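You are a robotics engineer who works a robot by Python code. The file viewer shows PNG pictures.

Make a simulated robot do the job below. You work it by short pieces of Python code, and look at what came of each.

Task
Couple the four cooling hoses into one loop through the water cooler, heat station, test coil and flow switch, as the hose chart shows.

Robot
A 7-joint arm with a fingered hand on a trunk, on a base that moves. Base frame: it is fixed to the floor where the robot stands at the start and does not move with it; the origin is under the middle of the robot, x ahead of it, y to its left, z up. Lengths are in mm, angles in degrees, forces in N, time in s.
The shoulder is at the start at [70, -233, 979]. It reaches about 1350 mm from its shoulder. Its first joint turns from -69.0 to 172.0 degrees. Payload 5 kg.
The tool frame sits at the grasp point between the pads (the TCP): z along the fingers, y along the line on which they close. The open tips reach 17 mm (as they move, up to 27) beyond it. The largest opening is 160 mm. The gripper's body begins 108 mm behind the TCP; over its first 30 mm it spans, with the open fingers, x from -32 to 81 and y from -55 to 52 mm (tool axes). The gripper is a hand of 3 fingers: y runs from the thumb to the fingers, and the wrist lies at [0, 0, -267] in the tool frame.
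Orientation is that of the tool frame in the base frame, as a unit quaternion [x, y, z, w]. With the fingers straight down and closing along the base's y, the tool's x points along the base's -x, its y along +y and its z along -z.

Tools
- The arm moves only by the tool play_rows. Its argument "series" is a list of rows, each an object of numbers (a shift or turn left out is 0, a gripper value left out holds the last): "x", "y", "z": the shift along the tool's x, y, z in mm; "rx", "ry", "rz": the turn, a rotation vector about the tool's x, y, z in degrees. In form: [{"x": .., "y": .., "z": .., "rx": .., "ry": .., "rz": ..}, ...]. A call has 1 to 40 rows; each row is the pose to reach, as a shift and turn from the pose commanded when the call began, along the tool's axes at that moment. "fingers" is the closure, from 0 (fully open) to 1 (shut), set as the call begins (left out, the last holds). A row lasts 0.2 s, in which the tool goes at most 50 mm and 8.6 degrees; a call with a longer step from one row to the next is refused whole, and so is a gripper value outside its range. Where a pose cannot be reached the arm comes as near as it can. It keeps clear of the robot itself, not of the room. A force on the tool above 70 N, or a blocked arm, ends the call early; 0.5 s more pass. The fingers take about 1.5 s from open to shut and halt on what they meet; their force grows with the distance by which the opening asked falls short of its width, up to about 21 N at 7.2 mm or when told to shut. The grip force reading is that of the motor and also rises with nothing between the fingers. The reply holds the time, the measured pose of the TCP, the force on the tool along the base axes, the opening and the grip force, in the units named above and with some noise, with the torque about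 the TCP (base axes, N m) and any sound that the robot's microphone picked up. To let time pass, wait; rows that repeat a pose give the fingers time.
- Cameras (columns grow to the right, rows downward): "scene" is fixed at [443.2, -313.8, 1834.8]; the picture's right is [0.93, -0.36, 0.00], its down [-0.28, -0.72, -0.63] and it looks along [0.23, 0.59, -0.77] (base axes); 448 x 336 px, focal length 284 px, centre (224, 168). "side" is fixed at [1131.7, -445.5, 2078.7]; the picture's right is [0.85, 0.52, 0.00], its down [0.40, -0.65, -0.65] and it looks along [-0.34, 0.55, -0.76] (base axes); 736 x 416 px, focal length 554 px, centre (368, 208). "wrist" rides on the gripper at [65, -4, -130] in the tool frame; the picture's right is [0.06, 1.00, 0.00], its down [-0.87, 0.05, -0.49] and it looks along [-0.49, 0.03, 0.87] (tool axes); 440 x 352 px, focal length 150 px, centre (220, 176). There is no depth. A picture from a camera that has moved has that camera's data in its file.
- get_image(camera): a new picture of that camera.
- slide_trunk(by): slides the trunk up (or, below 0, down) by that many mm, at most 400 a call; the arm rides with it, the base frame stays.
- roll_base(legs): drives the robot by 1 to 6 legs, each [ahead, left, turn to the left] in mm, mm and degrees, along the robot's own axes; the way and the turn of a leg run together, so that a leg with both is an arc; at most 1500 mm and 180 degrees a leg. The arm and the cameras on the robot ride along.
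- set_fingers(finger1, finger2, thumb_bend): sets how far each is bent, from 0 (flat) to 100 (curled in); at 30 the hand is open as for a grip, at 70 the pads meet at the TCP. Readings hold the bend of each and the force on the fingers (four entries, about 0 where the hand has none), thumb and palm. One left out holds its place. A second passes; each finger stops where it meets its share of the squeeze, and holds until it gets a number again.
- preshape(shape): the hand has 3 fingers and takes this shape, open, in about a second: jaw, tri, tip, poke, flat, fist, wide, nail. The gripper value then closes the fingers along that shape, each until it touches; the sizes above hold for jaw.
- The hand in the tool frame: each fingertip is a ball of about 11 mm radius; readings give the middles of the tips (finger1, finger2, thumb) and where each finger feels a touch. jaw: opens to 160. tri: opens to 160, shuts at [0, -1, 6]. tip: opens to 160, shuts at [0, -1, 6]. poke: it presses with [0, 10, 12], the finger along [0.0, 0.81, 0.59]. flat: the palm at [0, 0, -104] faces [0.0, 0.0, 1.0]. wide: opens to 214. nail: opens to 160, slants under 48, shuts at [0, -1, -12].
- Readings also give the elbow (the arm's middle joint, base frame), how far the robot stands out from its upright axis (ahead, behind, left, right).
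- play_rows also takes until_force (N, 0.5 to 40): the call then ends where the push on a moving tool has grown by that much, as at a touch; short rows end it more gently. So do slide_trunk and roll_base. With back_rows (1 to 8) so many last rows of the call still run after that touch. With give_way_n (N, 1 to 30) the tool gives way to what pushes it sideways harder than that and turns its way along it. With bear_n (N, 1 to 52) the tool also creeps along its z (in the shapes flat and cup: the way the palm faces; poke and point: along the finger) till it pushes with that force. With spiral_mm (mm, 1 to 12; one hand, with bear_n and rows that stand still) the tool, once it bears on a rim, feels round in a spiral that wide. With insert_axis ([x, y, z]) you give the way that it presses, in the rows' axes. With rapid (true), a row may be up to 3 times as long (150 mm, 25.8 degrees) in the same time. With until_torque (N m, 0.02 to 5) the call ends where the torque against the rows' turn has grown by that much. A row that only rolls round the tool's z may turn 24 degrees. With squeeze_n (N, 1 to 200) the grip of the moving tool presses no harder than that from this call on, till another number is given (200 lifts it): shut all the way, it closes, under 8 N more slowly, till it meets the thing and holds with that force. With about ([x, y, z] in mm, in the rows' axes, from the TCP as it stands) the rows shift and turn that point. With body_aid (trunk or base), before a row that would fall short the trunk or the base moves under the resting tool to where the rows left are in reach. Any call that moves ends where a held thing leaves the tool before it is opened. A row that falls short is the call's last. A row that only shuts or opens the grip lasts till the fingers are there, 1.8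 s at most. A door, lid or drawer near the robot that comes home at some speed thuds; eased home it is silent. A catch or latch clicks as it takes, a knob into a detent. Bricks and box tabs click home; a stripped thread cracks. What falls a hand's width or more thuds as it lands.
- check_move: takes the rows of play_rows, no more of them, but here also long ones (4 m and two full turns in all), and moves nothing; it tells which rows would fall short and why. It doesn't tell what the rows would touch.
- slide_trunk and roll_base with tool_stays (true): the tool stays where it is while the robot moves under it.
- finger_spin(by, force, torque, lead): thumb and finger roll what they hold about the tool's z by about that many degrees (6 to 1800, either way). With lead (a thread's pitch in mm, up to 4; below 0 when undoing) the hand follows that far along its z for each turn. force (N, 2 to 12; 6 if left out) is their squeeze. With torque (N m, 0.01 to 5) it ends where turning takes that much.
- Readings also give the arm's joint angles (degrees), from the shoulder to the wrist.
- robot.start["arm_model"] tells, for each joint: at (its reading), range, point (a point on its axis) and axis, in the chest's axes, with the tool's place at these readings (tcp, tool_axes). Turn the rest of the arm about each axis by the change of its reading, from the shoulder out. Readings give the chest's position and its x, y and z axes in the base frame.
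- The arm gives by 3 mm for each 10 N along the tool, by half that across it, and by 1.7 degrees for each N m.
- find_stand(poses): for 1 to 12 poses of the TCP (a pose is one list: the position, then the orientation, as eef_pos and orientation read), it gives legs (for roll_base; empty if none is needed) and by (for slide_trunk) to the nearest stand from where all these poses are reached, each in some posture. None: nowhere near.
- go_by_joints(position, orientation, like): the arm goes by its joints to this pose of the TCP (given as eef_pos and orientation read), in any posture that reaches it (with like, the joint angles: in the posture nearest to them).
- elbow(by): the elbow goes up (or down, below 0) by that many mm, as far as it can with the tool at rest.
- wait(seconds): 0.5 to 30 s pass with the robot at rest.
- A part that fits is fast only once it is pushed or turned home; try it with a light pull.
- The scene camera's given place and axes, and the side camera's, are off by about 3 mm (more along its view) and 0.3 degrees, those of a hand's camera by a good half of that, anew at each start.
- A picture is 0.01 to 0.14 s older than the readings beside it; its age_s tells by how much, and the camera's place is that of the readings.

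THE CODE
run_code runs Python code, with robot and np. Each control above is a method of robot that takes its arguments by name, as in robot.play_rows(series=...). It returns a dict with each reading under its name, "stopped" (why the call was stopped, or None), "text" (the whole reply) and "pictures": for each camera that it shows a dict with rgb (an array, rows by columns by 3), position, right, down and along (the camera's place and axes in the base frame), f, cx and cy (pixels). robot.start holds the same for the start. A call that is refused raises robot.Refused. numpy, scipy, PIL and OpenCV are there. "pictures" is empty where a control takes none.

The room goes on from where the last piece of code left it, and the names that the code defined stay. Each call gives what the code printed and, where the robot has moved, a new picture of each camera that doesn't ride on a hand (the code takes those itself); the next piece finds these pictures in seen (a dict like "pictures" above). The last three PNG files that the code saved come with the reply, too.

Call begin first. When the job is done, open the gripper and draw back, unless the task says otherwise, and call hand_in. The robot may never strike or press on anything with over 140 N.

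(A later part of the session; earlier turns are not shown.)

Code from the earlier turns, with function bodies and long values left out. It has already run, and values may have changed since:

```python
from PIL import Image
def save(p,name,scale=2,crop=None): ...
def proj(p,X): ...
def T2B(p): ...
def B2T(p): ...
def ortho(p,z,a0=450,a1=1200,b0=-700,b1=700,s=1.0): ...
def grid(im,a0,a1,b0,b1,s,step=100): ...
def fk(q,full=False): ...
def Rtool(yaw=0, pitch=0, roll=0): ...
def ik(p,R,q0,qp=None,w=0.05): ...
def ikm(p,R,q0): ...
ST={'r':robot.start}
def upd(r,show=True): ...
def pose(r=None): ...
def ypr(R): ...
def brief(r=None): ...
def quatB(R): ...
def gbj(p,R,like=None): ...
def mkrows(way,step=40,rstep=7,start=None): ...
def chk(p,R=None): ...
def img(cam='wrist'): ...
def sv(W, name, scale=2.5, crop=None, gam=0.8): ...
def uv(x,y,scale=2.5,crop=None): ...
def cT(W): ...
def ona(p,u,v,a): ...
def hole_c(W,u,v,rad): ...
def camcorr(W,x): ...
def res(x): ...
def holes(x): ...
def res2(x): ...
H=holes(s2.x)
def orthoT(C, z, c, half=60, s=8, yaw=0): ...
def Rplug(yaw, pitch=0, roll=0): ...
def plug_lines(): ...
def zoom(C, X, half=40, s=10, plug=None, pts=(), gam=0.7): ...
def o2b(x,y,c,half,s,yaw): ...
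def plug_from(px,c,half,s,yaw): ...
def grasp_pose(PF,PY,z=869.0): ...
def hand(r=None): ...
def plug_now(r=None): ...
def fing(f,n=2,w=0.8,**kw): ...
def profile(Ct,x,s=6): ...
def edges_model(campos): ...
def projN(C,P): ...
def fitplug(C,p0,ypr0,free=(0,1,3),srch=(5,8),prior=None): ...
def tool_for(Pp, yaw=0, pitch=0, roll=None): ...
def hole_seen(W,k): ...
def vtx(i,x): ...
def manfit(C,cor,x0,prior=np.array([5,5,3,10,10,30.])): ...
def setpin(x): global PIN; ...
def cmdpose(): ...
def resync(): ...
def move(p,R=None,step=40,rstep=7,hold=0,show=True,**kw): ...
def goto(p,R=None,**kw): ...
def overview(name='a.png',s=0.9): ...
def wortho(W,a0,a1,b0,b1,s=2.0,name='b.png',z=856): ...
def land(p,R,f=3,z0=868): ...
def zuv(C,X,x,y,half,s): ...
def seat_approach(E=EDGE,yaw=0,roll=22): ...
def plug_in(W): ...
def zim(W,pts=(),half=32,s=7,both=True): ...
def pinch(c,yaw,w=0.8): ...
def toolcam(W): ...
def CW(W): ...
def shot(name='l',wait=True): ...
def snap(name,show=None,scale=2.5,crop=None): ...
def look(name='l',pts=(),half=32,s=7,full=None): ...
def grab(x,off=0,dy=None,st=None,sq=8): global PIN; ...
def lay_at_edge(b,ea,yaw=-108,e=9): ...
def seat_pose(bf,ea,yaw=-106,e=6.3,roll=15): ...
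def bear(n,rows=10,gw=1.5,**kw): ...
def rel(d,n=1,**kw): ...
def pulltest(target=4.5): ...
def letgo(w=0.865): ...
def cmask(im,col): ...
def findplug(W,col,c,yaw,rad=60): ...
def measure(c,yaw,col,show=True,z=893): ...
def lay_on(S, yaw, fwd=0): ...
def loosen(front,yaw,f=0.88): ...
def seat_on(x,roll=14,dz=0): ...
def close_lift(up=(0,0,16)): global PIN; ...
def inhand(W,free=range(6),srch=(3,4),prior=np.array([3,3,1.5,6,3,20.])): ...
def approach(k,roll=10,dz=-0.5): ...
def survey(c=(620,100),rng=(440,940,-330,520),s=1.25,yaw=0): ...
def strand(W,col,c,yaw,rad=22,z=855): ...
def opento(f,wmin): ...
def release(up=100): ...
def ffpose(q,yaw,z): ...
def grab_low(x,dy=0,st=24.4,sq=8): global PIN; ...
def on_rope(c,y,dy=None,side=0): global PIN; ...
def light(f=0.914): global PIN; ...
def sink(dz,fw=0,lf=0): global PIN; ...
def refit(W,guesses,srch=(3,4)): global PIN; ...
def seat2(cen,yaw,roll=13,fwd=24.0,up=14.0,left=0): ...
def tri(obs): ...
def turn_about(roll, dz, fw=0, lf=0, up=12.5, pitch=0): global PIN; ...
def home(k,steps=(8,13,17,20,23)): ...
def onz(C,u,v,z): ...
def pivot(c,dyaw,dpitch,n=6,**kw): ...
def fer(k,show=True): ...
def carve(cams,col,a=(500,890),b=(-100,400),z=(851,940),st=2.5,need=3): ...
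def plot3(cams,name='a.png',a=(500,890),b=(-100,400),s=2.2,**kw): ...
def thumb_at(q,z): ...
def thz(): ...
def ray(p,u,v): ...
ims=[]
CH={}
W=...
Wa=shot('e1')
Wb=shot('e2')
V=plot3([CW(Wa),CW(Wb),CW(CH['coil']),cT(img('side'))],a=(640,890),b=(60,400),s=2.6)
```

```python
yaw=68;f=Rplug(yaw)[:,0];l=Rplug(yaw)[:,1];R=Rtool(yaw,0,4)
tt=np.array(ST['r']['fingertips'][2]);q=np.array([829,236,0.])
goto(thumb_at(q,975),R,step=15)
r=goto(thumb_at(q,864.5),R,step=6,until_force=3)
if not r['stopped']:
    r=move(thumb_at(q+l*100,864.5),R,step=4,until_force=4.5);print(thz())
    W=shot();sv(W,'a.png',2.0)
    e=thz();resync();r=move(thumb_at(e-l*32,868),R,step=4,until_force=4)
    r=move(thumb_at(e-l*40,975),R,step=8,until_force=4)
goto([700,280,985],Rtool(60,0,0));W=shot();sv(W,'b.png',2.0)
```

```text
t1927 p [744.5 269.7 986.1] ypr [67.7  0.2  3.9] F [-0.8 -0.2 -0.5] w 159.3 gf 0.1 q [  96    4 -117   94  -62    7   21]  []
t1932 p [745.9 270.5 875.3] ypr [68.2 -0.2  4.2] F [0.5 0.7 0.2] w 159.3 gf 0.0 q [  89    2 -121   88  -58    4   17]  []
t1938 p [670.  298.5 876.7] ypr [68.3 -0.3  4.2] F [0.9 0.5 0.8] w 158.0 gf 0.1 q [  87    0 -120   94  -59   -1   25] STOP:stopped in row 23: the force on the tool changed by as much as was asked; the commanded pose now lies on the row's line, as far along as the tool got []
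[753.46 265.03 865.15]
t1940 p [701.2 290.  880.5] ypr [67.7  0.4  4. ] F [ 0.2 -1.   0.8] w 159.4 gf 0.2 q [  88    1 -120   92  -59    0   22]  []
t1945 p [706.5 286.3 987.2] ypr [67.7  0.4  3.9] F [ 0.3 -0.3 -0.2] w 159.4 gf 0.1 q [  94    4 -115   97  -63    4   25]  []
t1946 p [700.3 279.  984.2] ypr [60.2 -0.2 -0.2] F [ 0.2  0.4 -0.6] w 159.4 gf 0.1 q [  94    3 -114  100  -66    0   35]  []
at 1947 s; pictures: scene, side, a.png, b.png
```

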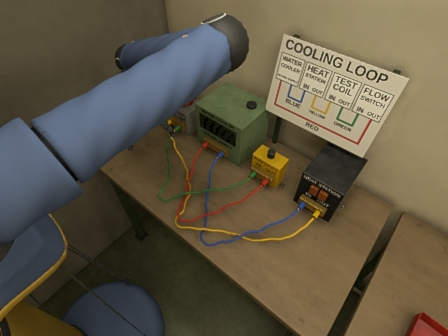

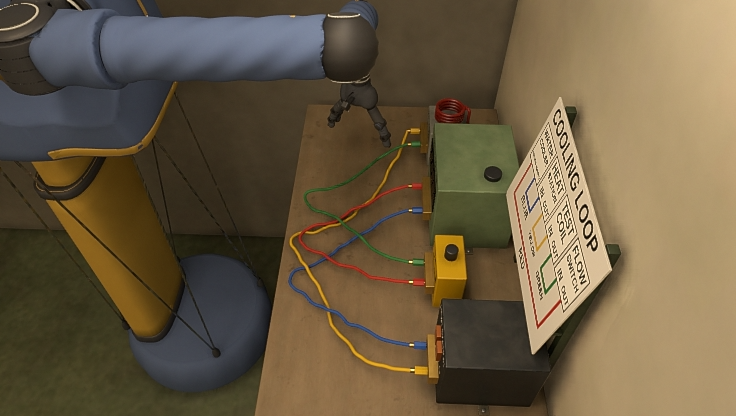

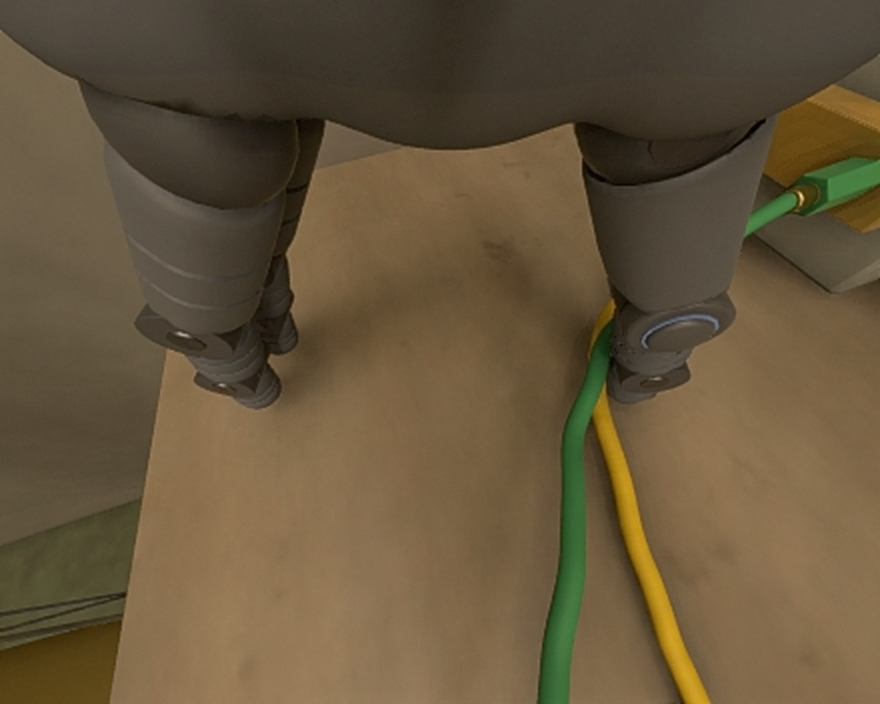

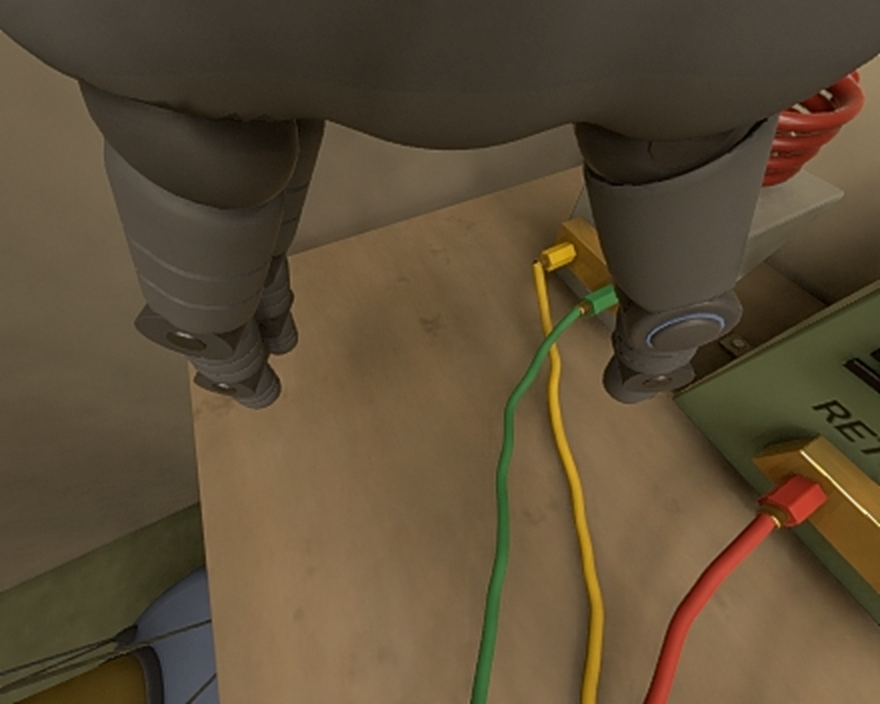

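```python
views=[]
for pos,yw in (([835,341,962],0),([828,395,962],-25),([828,290,965],25),([800,341,945],0)):
    move([790,pos[1],995],Rtool(yw,0,0),show=False);r=goto(pos,Rtool(yw,0,0),step=12,until_force=4)
    views.append(CW(shot()))
    p,R=pose();move([790,p[1],995],R,show=False)
ims=[]
for C in views:
    o=[]
    for k in ('TIN','TOUT'):
        x,sc=fitplug(C,H[k]+[-1,0,0],[0,0,0],free=(0,1,3,5),srch=(3,4));o.append('%s gap %.1f db %.1f yaw %.1f sc %.1f'%(k,H[k][0]-x[0],x[1]-H[k][1],x[3],sc))
    print(o);ims.append(zoom(C,np.array([872,341,911.]),50,5))
Image.fromarray(np.vstack([np.hstack(ims[:2]),np.hstack(ims[2:])])).save('a.png');print(H['TIN'],H['TOUT'])
```

```text
t1952 p [836.3 339.8 962.2] ypr [-0.   0.2 -0.2] F [0.3 0.2 0.1] w 159.4 gf 0.1 q [  89   -4 -112   73  -68    5   78]  []
t1958 p [828.9 395.1 961.5] ypr [-25.   -0.2  -0.1] F [ 0.3 -0.6 -0.1] w 159.4 gf 0.0 q [  88  -10 -112   67  -69    6  103]  []
t1965 p [827.7 289.4 964.3] ypr [25.3  0.1  0.1] F [-0.1 -0.4  0.2] w 159.4 gf 0.0 q [  94   -1 -119   81  -61    8   57]  []
t1970 p [800.9 341.9 944.9] ypr [ 0.2 -0.1  0. ] F [-0.3  0.4 -0.1] w 159.4 gf 0.1 q [  91   -5 -115   79  -65    5   84]  []
['TIN gap 0.9 db -0.1 yaw 2.3 sc 10.4', 'TOUT gap -0.1 db -0.3 yaw 0.8 sc 7.9']
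['TIN gap 0.3 db -1.1 yaw -0.6 sc 9.7', 'TOUT gap -0.5 db -0.0 yaw 1.2 sc 8.7']
['TIN gap 1.6 db 0.1 yaw 1.3 sc 8.7', 'TOUT gap 1.2 db -0.2 yaw 1.6 sc 6.5']
['TIN gap 1.5 db -0.9 yaw 2.4 sc 10.6', 'TOUT gap 0.8 db -1.1 yaw -0.0 sc 8.8']
[885.16 371.57 911.05] [885.32 311.57 911.05]
at 1972 s; pictures: scene, side, a.png
```

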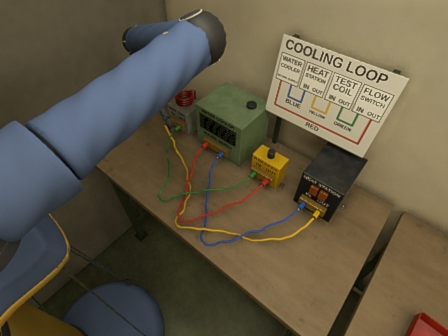

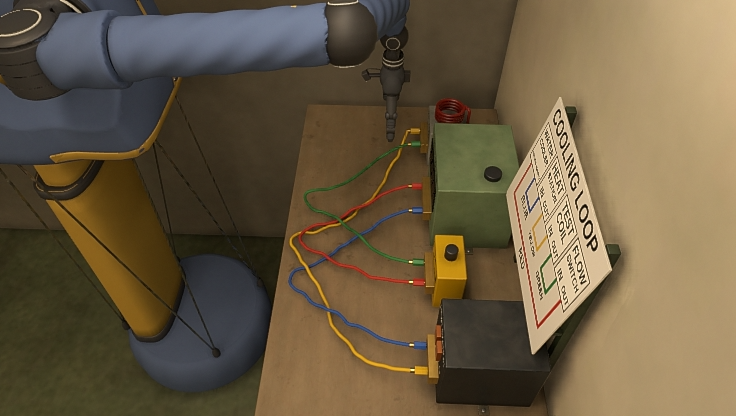

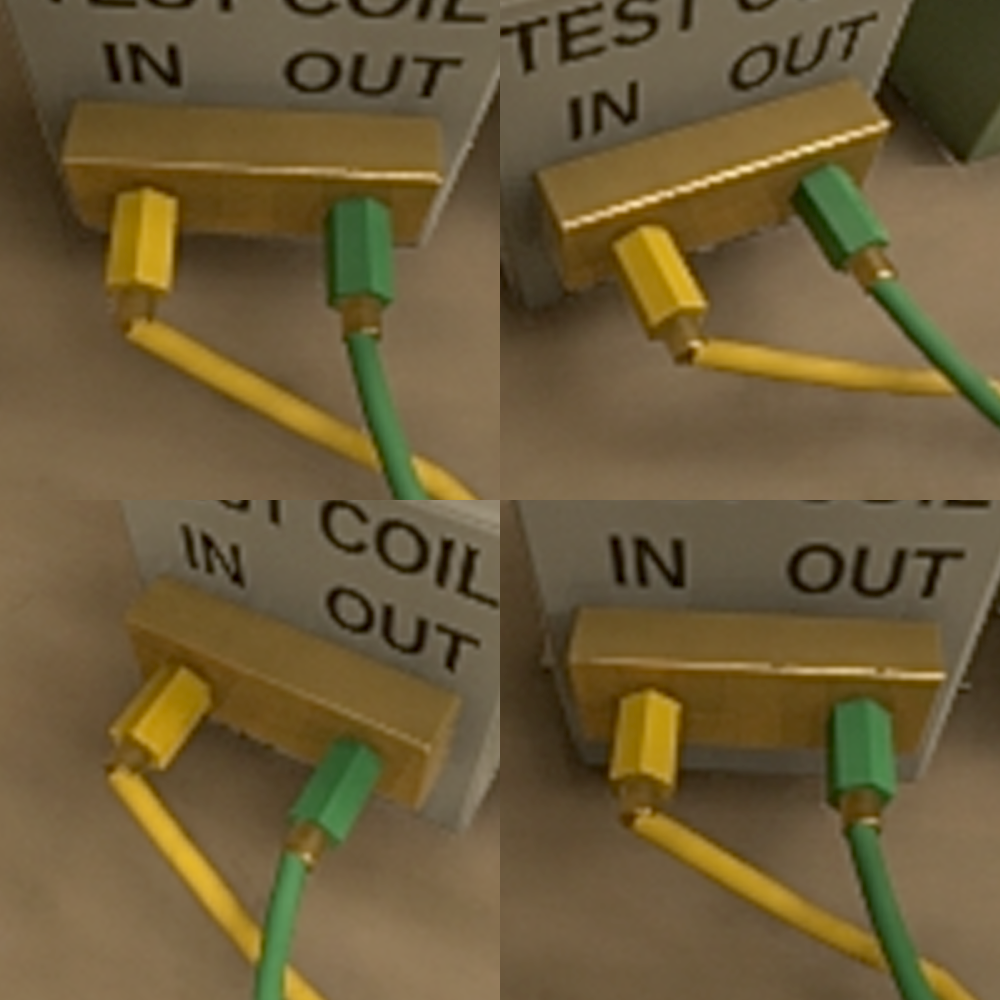

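```python
R=Rtool(0,0,-3);ft=np.array(ST['r']['fingertips'][1])
def f2_at(q): return np.array(q,float)-R@ft
q=H['TIN']+[-39-11-4,1.0,-0.5]
move(f2_at(q+[-12,0,75]),R,show=False)
r=goto(f2_at(q+[-8,0,0]),R,step=6,until_force=3)
W=shot();A=zoom(CW(W),H['TIN']+[-35,0,0],45,5)
if not r['stopped']:
    r=move(f2_at(q+[8,0,0]),R,step=1,until_force=3);hand()
    p,R_=pose();print('tip',p+R_@np.array(ST['r']['fingertips'][1]),H['TIN'])
    W=shot()
Image.fromarray(np.hstack([A,zoom(CW(W),H['TIN']+[-35,0,0],45,5)])).save('a.png');sv(W,'b.png',2.0)
```

```text
t1976 p [807.6 282.8 922.6] ypr [-0.3 -0.2 -3. ] F [ 0.7 -0.5 -0.8] w 159.4 gf 0.1 q [  90   -2 -118   80  -65    4   83]  []
t1980 p [819.  281.6 923.8] ypr [ 0.9 -0.5 -3.1] F [-2.2 -0.3 -0.9] w 159.2 gf 0.0 q [  90   -2 -119   78  -65    6   80] STOP:stopped in row 15: the force on the tool changed by as much as was asked; the commanded pose now lies on the row's line, as far along as the tool got []
  tips [[15.7, 89.6, 6.8], [-15.1, 89.8, 6.4], [-0.9, -91.8, 5.6]] ff [0.0, 0.0, 0.1, 0.0, 0.0, 0.1] touch None bend [30.0, 30.0, 30.0]
tip [832.64 371.19 912.47] [885.16 371.57 911.05]
at 1981 s; pictures: scene, side, a.png, b.png
```

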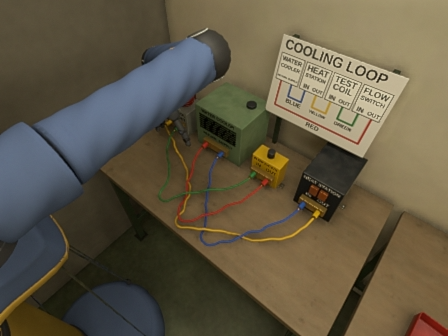

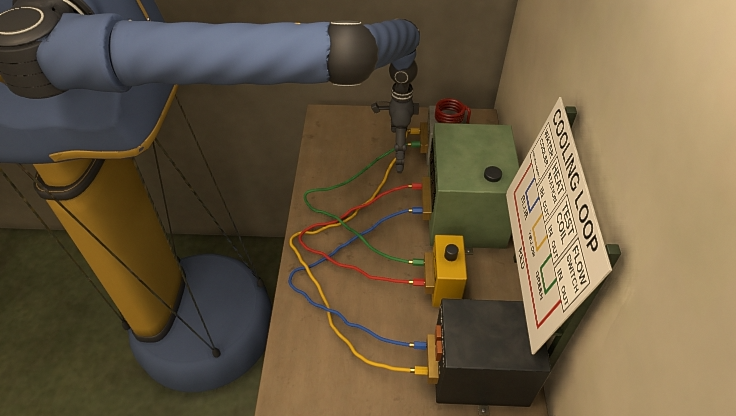

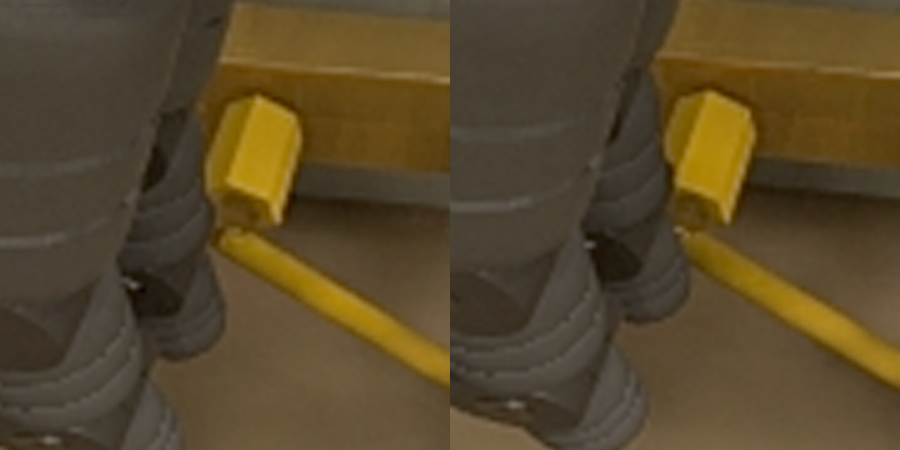

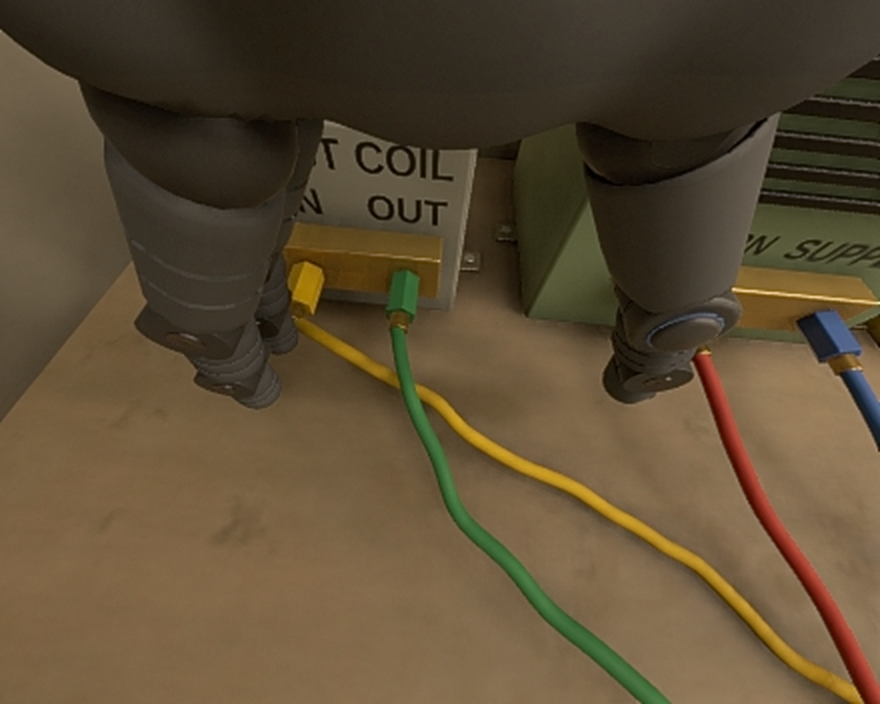

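```python
def tip2():
    p,R_=pose();return p+R_@np.array(ST['r']['fingertips'][1])
for n in (8,15):
    p,R_=pose();r=upd(robot.play_rows(series=[{}]*9,bear_n=n,insert_axis=(R_.T@[1,0,0]).tolist()));resync()
    print(tip2(),B2T(r['mean force']),r.get('heard'),r['finger forces'])
    if r['stopped'] or abs(tip2()[1]-372)>5 or tip2()[0]>840: break
W=shot();print(ST['r'].get('heard'));A=zoom(CW(W),H['TIN']+[-35,0,0],45,5)
p,R_=pose();r=move(p+[-18,0,0],Rtool(0,0,-3),step=2,rstep=1);r=move(p+[-25,0,70],Rtool(0,0,-3),step=10)
goto([835,341,962],Rtool(0,0,0),step=12,until_force=4);W=shot();C=CW(W)
for k in ('TIN','TOUT'):
    x,sc=fitplug(C,H[k]+[-1,0,0],[0,0,0],free=(0,1,3,5),srch=(3,4));print('%s gap %.1f db %.1f yaw %.1f sc %.1f'%(k,H[k][0]-x[0],x[1]-H[k][1],x[3],sc))
Image.fromarray(np.hstack([A,zoom(C,np.array([872,341,911.]),45,5)])).save('a.png')
```

```text
t1983 p [823.3 281.5 923.7] ypr [ 1.4 -0.1 -2.9] F [-7.2 -1.3  1. ] w 159.1 gf 0.0 q [  90   -2 -119   78  -65    5   79]  []
[836.01 373.07 913.48] [-5.53 -0.39 -0.17] None [0.0, 1.8, 0.0, 0.1, 0.0, 0.1]
t1985 p [824.8 282.2 922.7] ypr [ 2.2 -0.2 -2.9] F [-12.4  -0.1   0.2] w 159.1 gf 0.0 q [  90   -2 -119   77  -65    6   78]  []
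[836.23 372.3  912.38] [-10.87  -0.1    0.09] None [0.1, 5.8, 0.0, 0.0, 0.0, 0.0]
None
t1988 p [812.2 282.  924.1] ypr [-2.3  0.3 -3.4] F [-0.1  0.   0.7] w 158.9 gf 0.0 q [  90   -2 -118   79  -66    4   84]  []
t1990 p [801.4 283.2 991.9] ypr [-0.   0.3 -2.9] F [-0.  -0.7  0.3] w 158.9 gf 0.1 q [  95    0 -115   85  -68    6   85]  []
t1994 p [834.9 340.  962.1] ypr [-0.  -0.1  0.1] F [ 0.4 -0.2  0.2] w 158.9 gf 0.1 q [  91   -5 -115   74  -66    8   80]  []
TIN gap -1.4 db -0.6 yaw 0.7 sc 10.0
TOUT gap -0.1 db -1.3 yaw -0.5 sc 7.9
at 1994 s; pictures: scene, side, a.png
```

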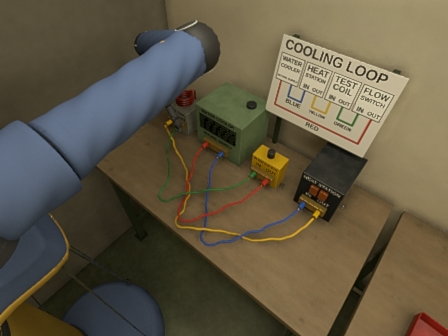

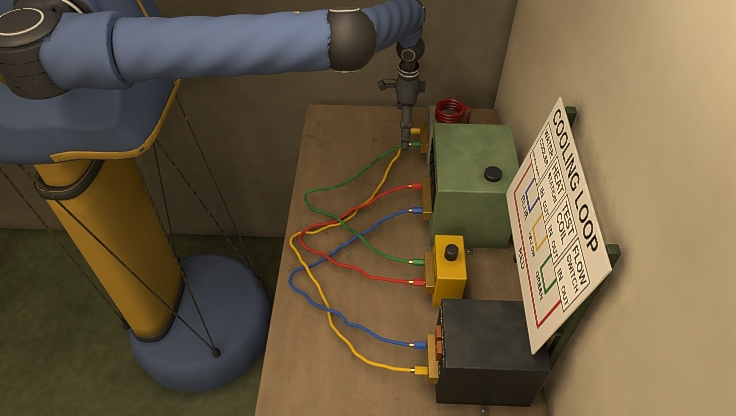

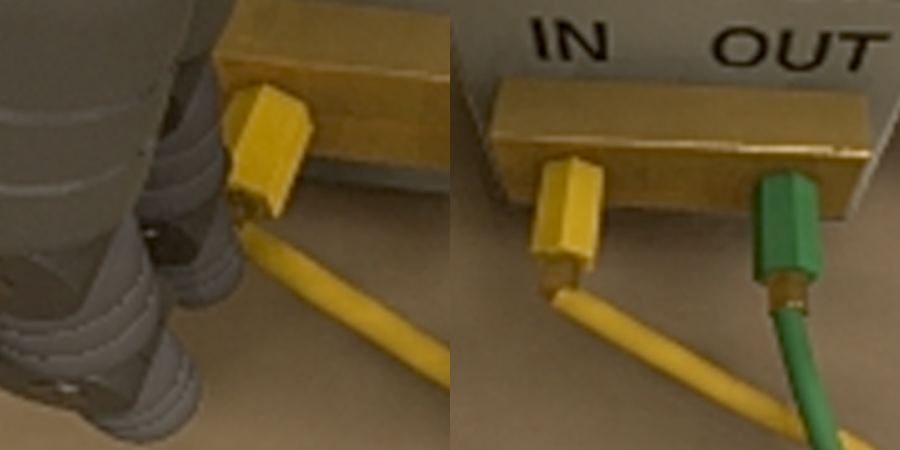

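```python
move([760,330,1040],Rtool(0,0,0),step=25,show=False)
r=move([600,250,1130],Rtool(0,0,0),step=30)
r=upd(robot.wait(seconds=5));print(r.get('heard'),r['gripper_width'])
S=img('scene');Image.fromarray(np.asarray(S['rgb']).astype(np.uint8)[25:165,255:420]).resize((990,840),Image.BICUBIC).save('a.png')
D=img('side');Image.fromarray(np.asarray(D['rgb']).astype(np.uint8)[90:410,270:570]).resize((1050,1120),Image.BICUBIC).save('b.png')
D0=robot.start['pictures']['side'];Image.fromarray(np.hstack([np.asarray(D0['rgb']).astype(np.uint8)[80:416,240:640],np.asarray(D['rgb']).astype(np.uint8)[80:416,240:640]])).resize((1600,672),Image.BICUBIC).save('c.png')
```

```text
t1998 p [ 601.   247.4 1131.3] ypr [-0.  -0.1  0.1] F [ 0.3 -0.1  0.1] w 158.9 gf 0.2 q [ 105    7 -106  119  -70    6  110]  []
t2003 p [ 600.7  247.4 1131.1] ypr [-0.  -0.1  0.1] F [ 0.2 -0.6  1. ] w 158.9 gf 0.0 q [ 105    7 -106  119  -70    6  110]  []
None 158.9
at 2003 s; pictures: scene, side, a.png, b.png, c.png
```

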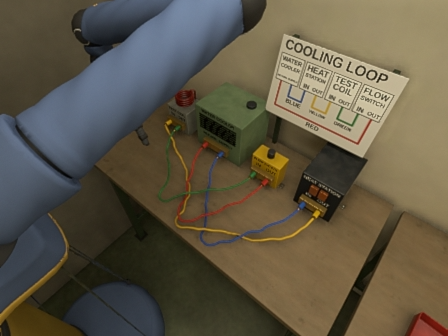

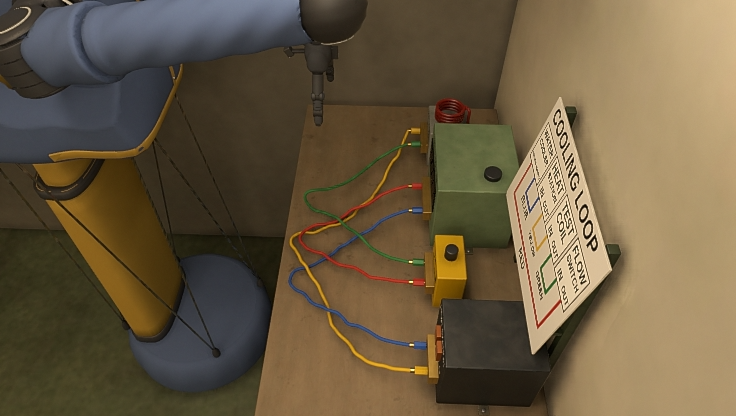

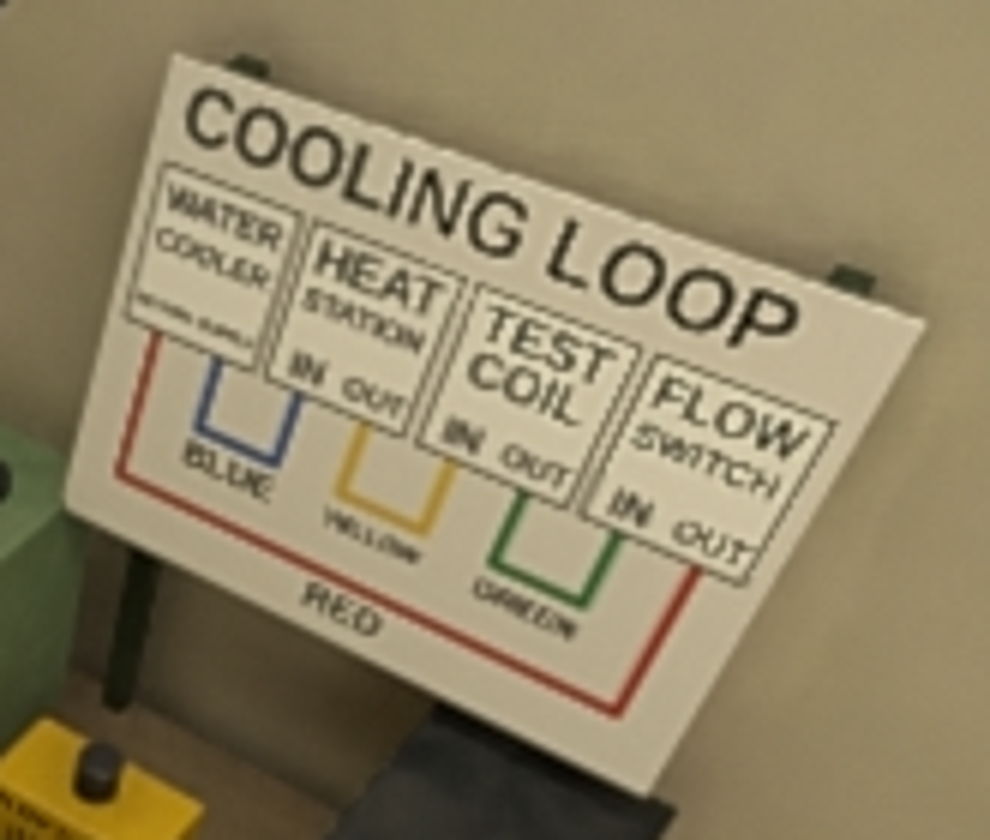

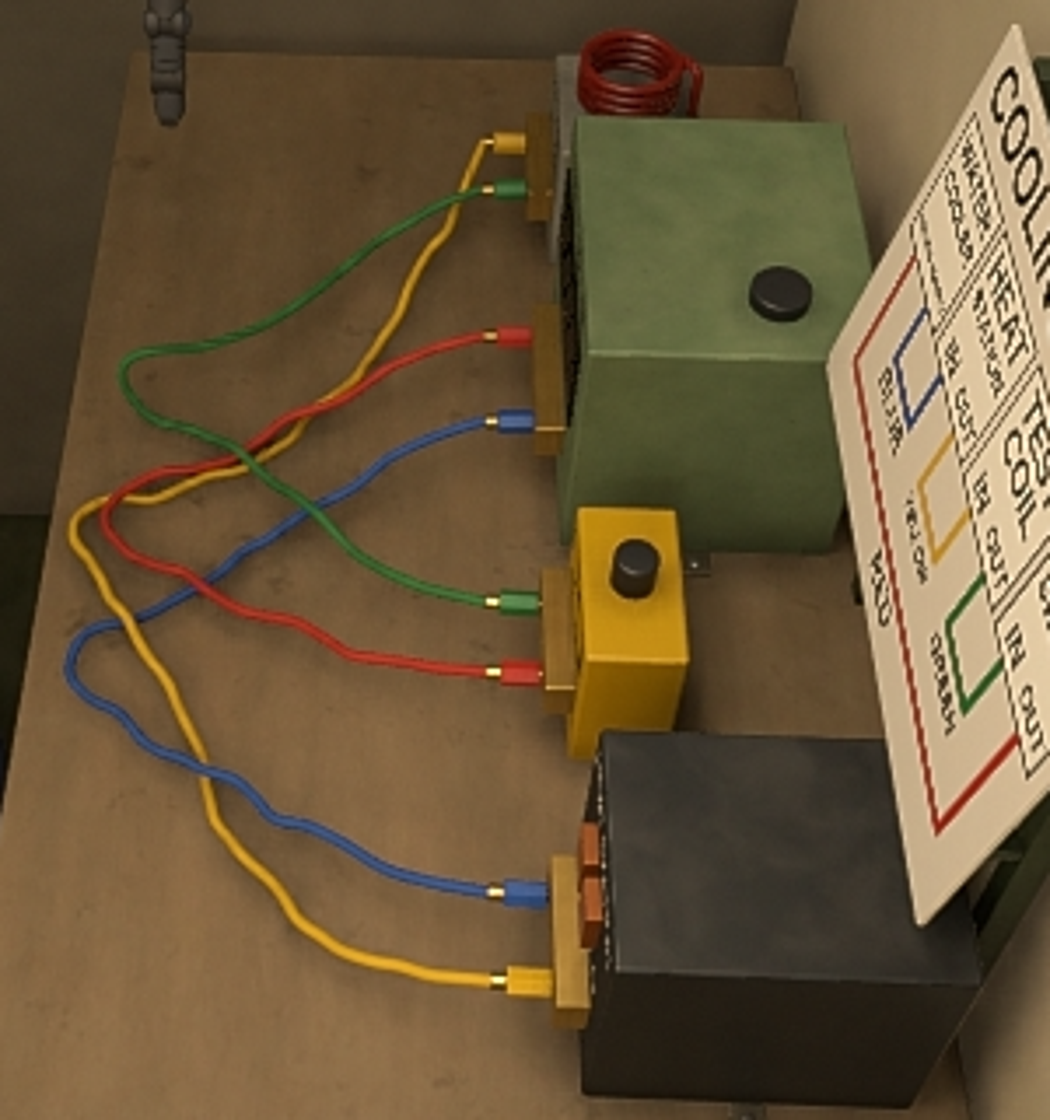

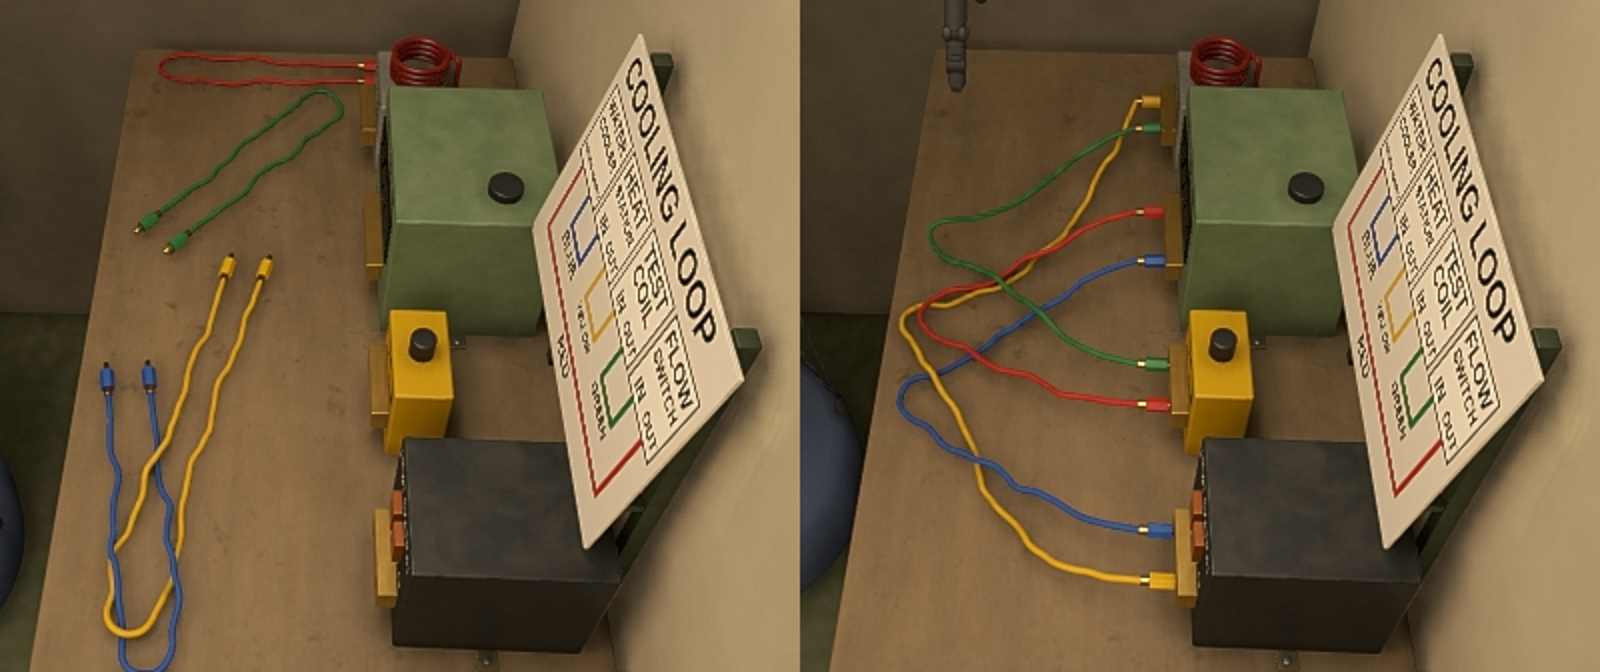

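Request:
hand_in()

```text
Handed in.
```

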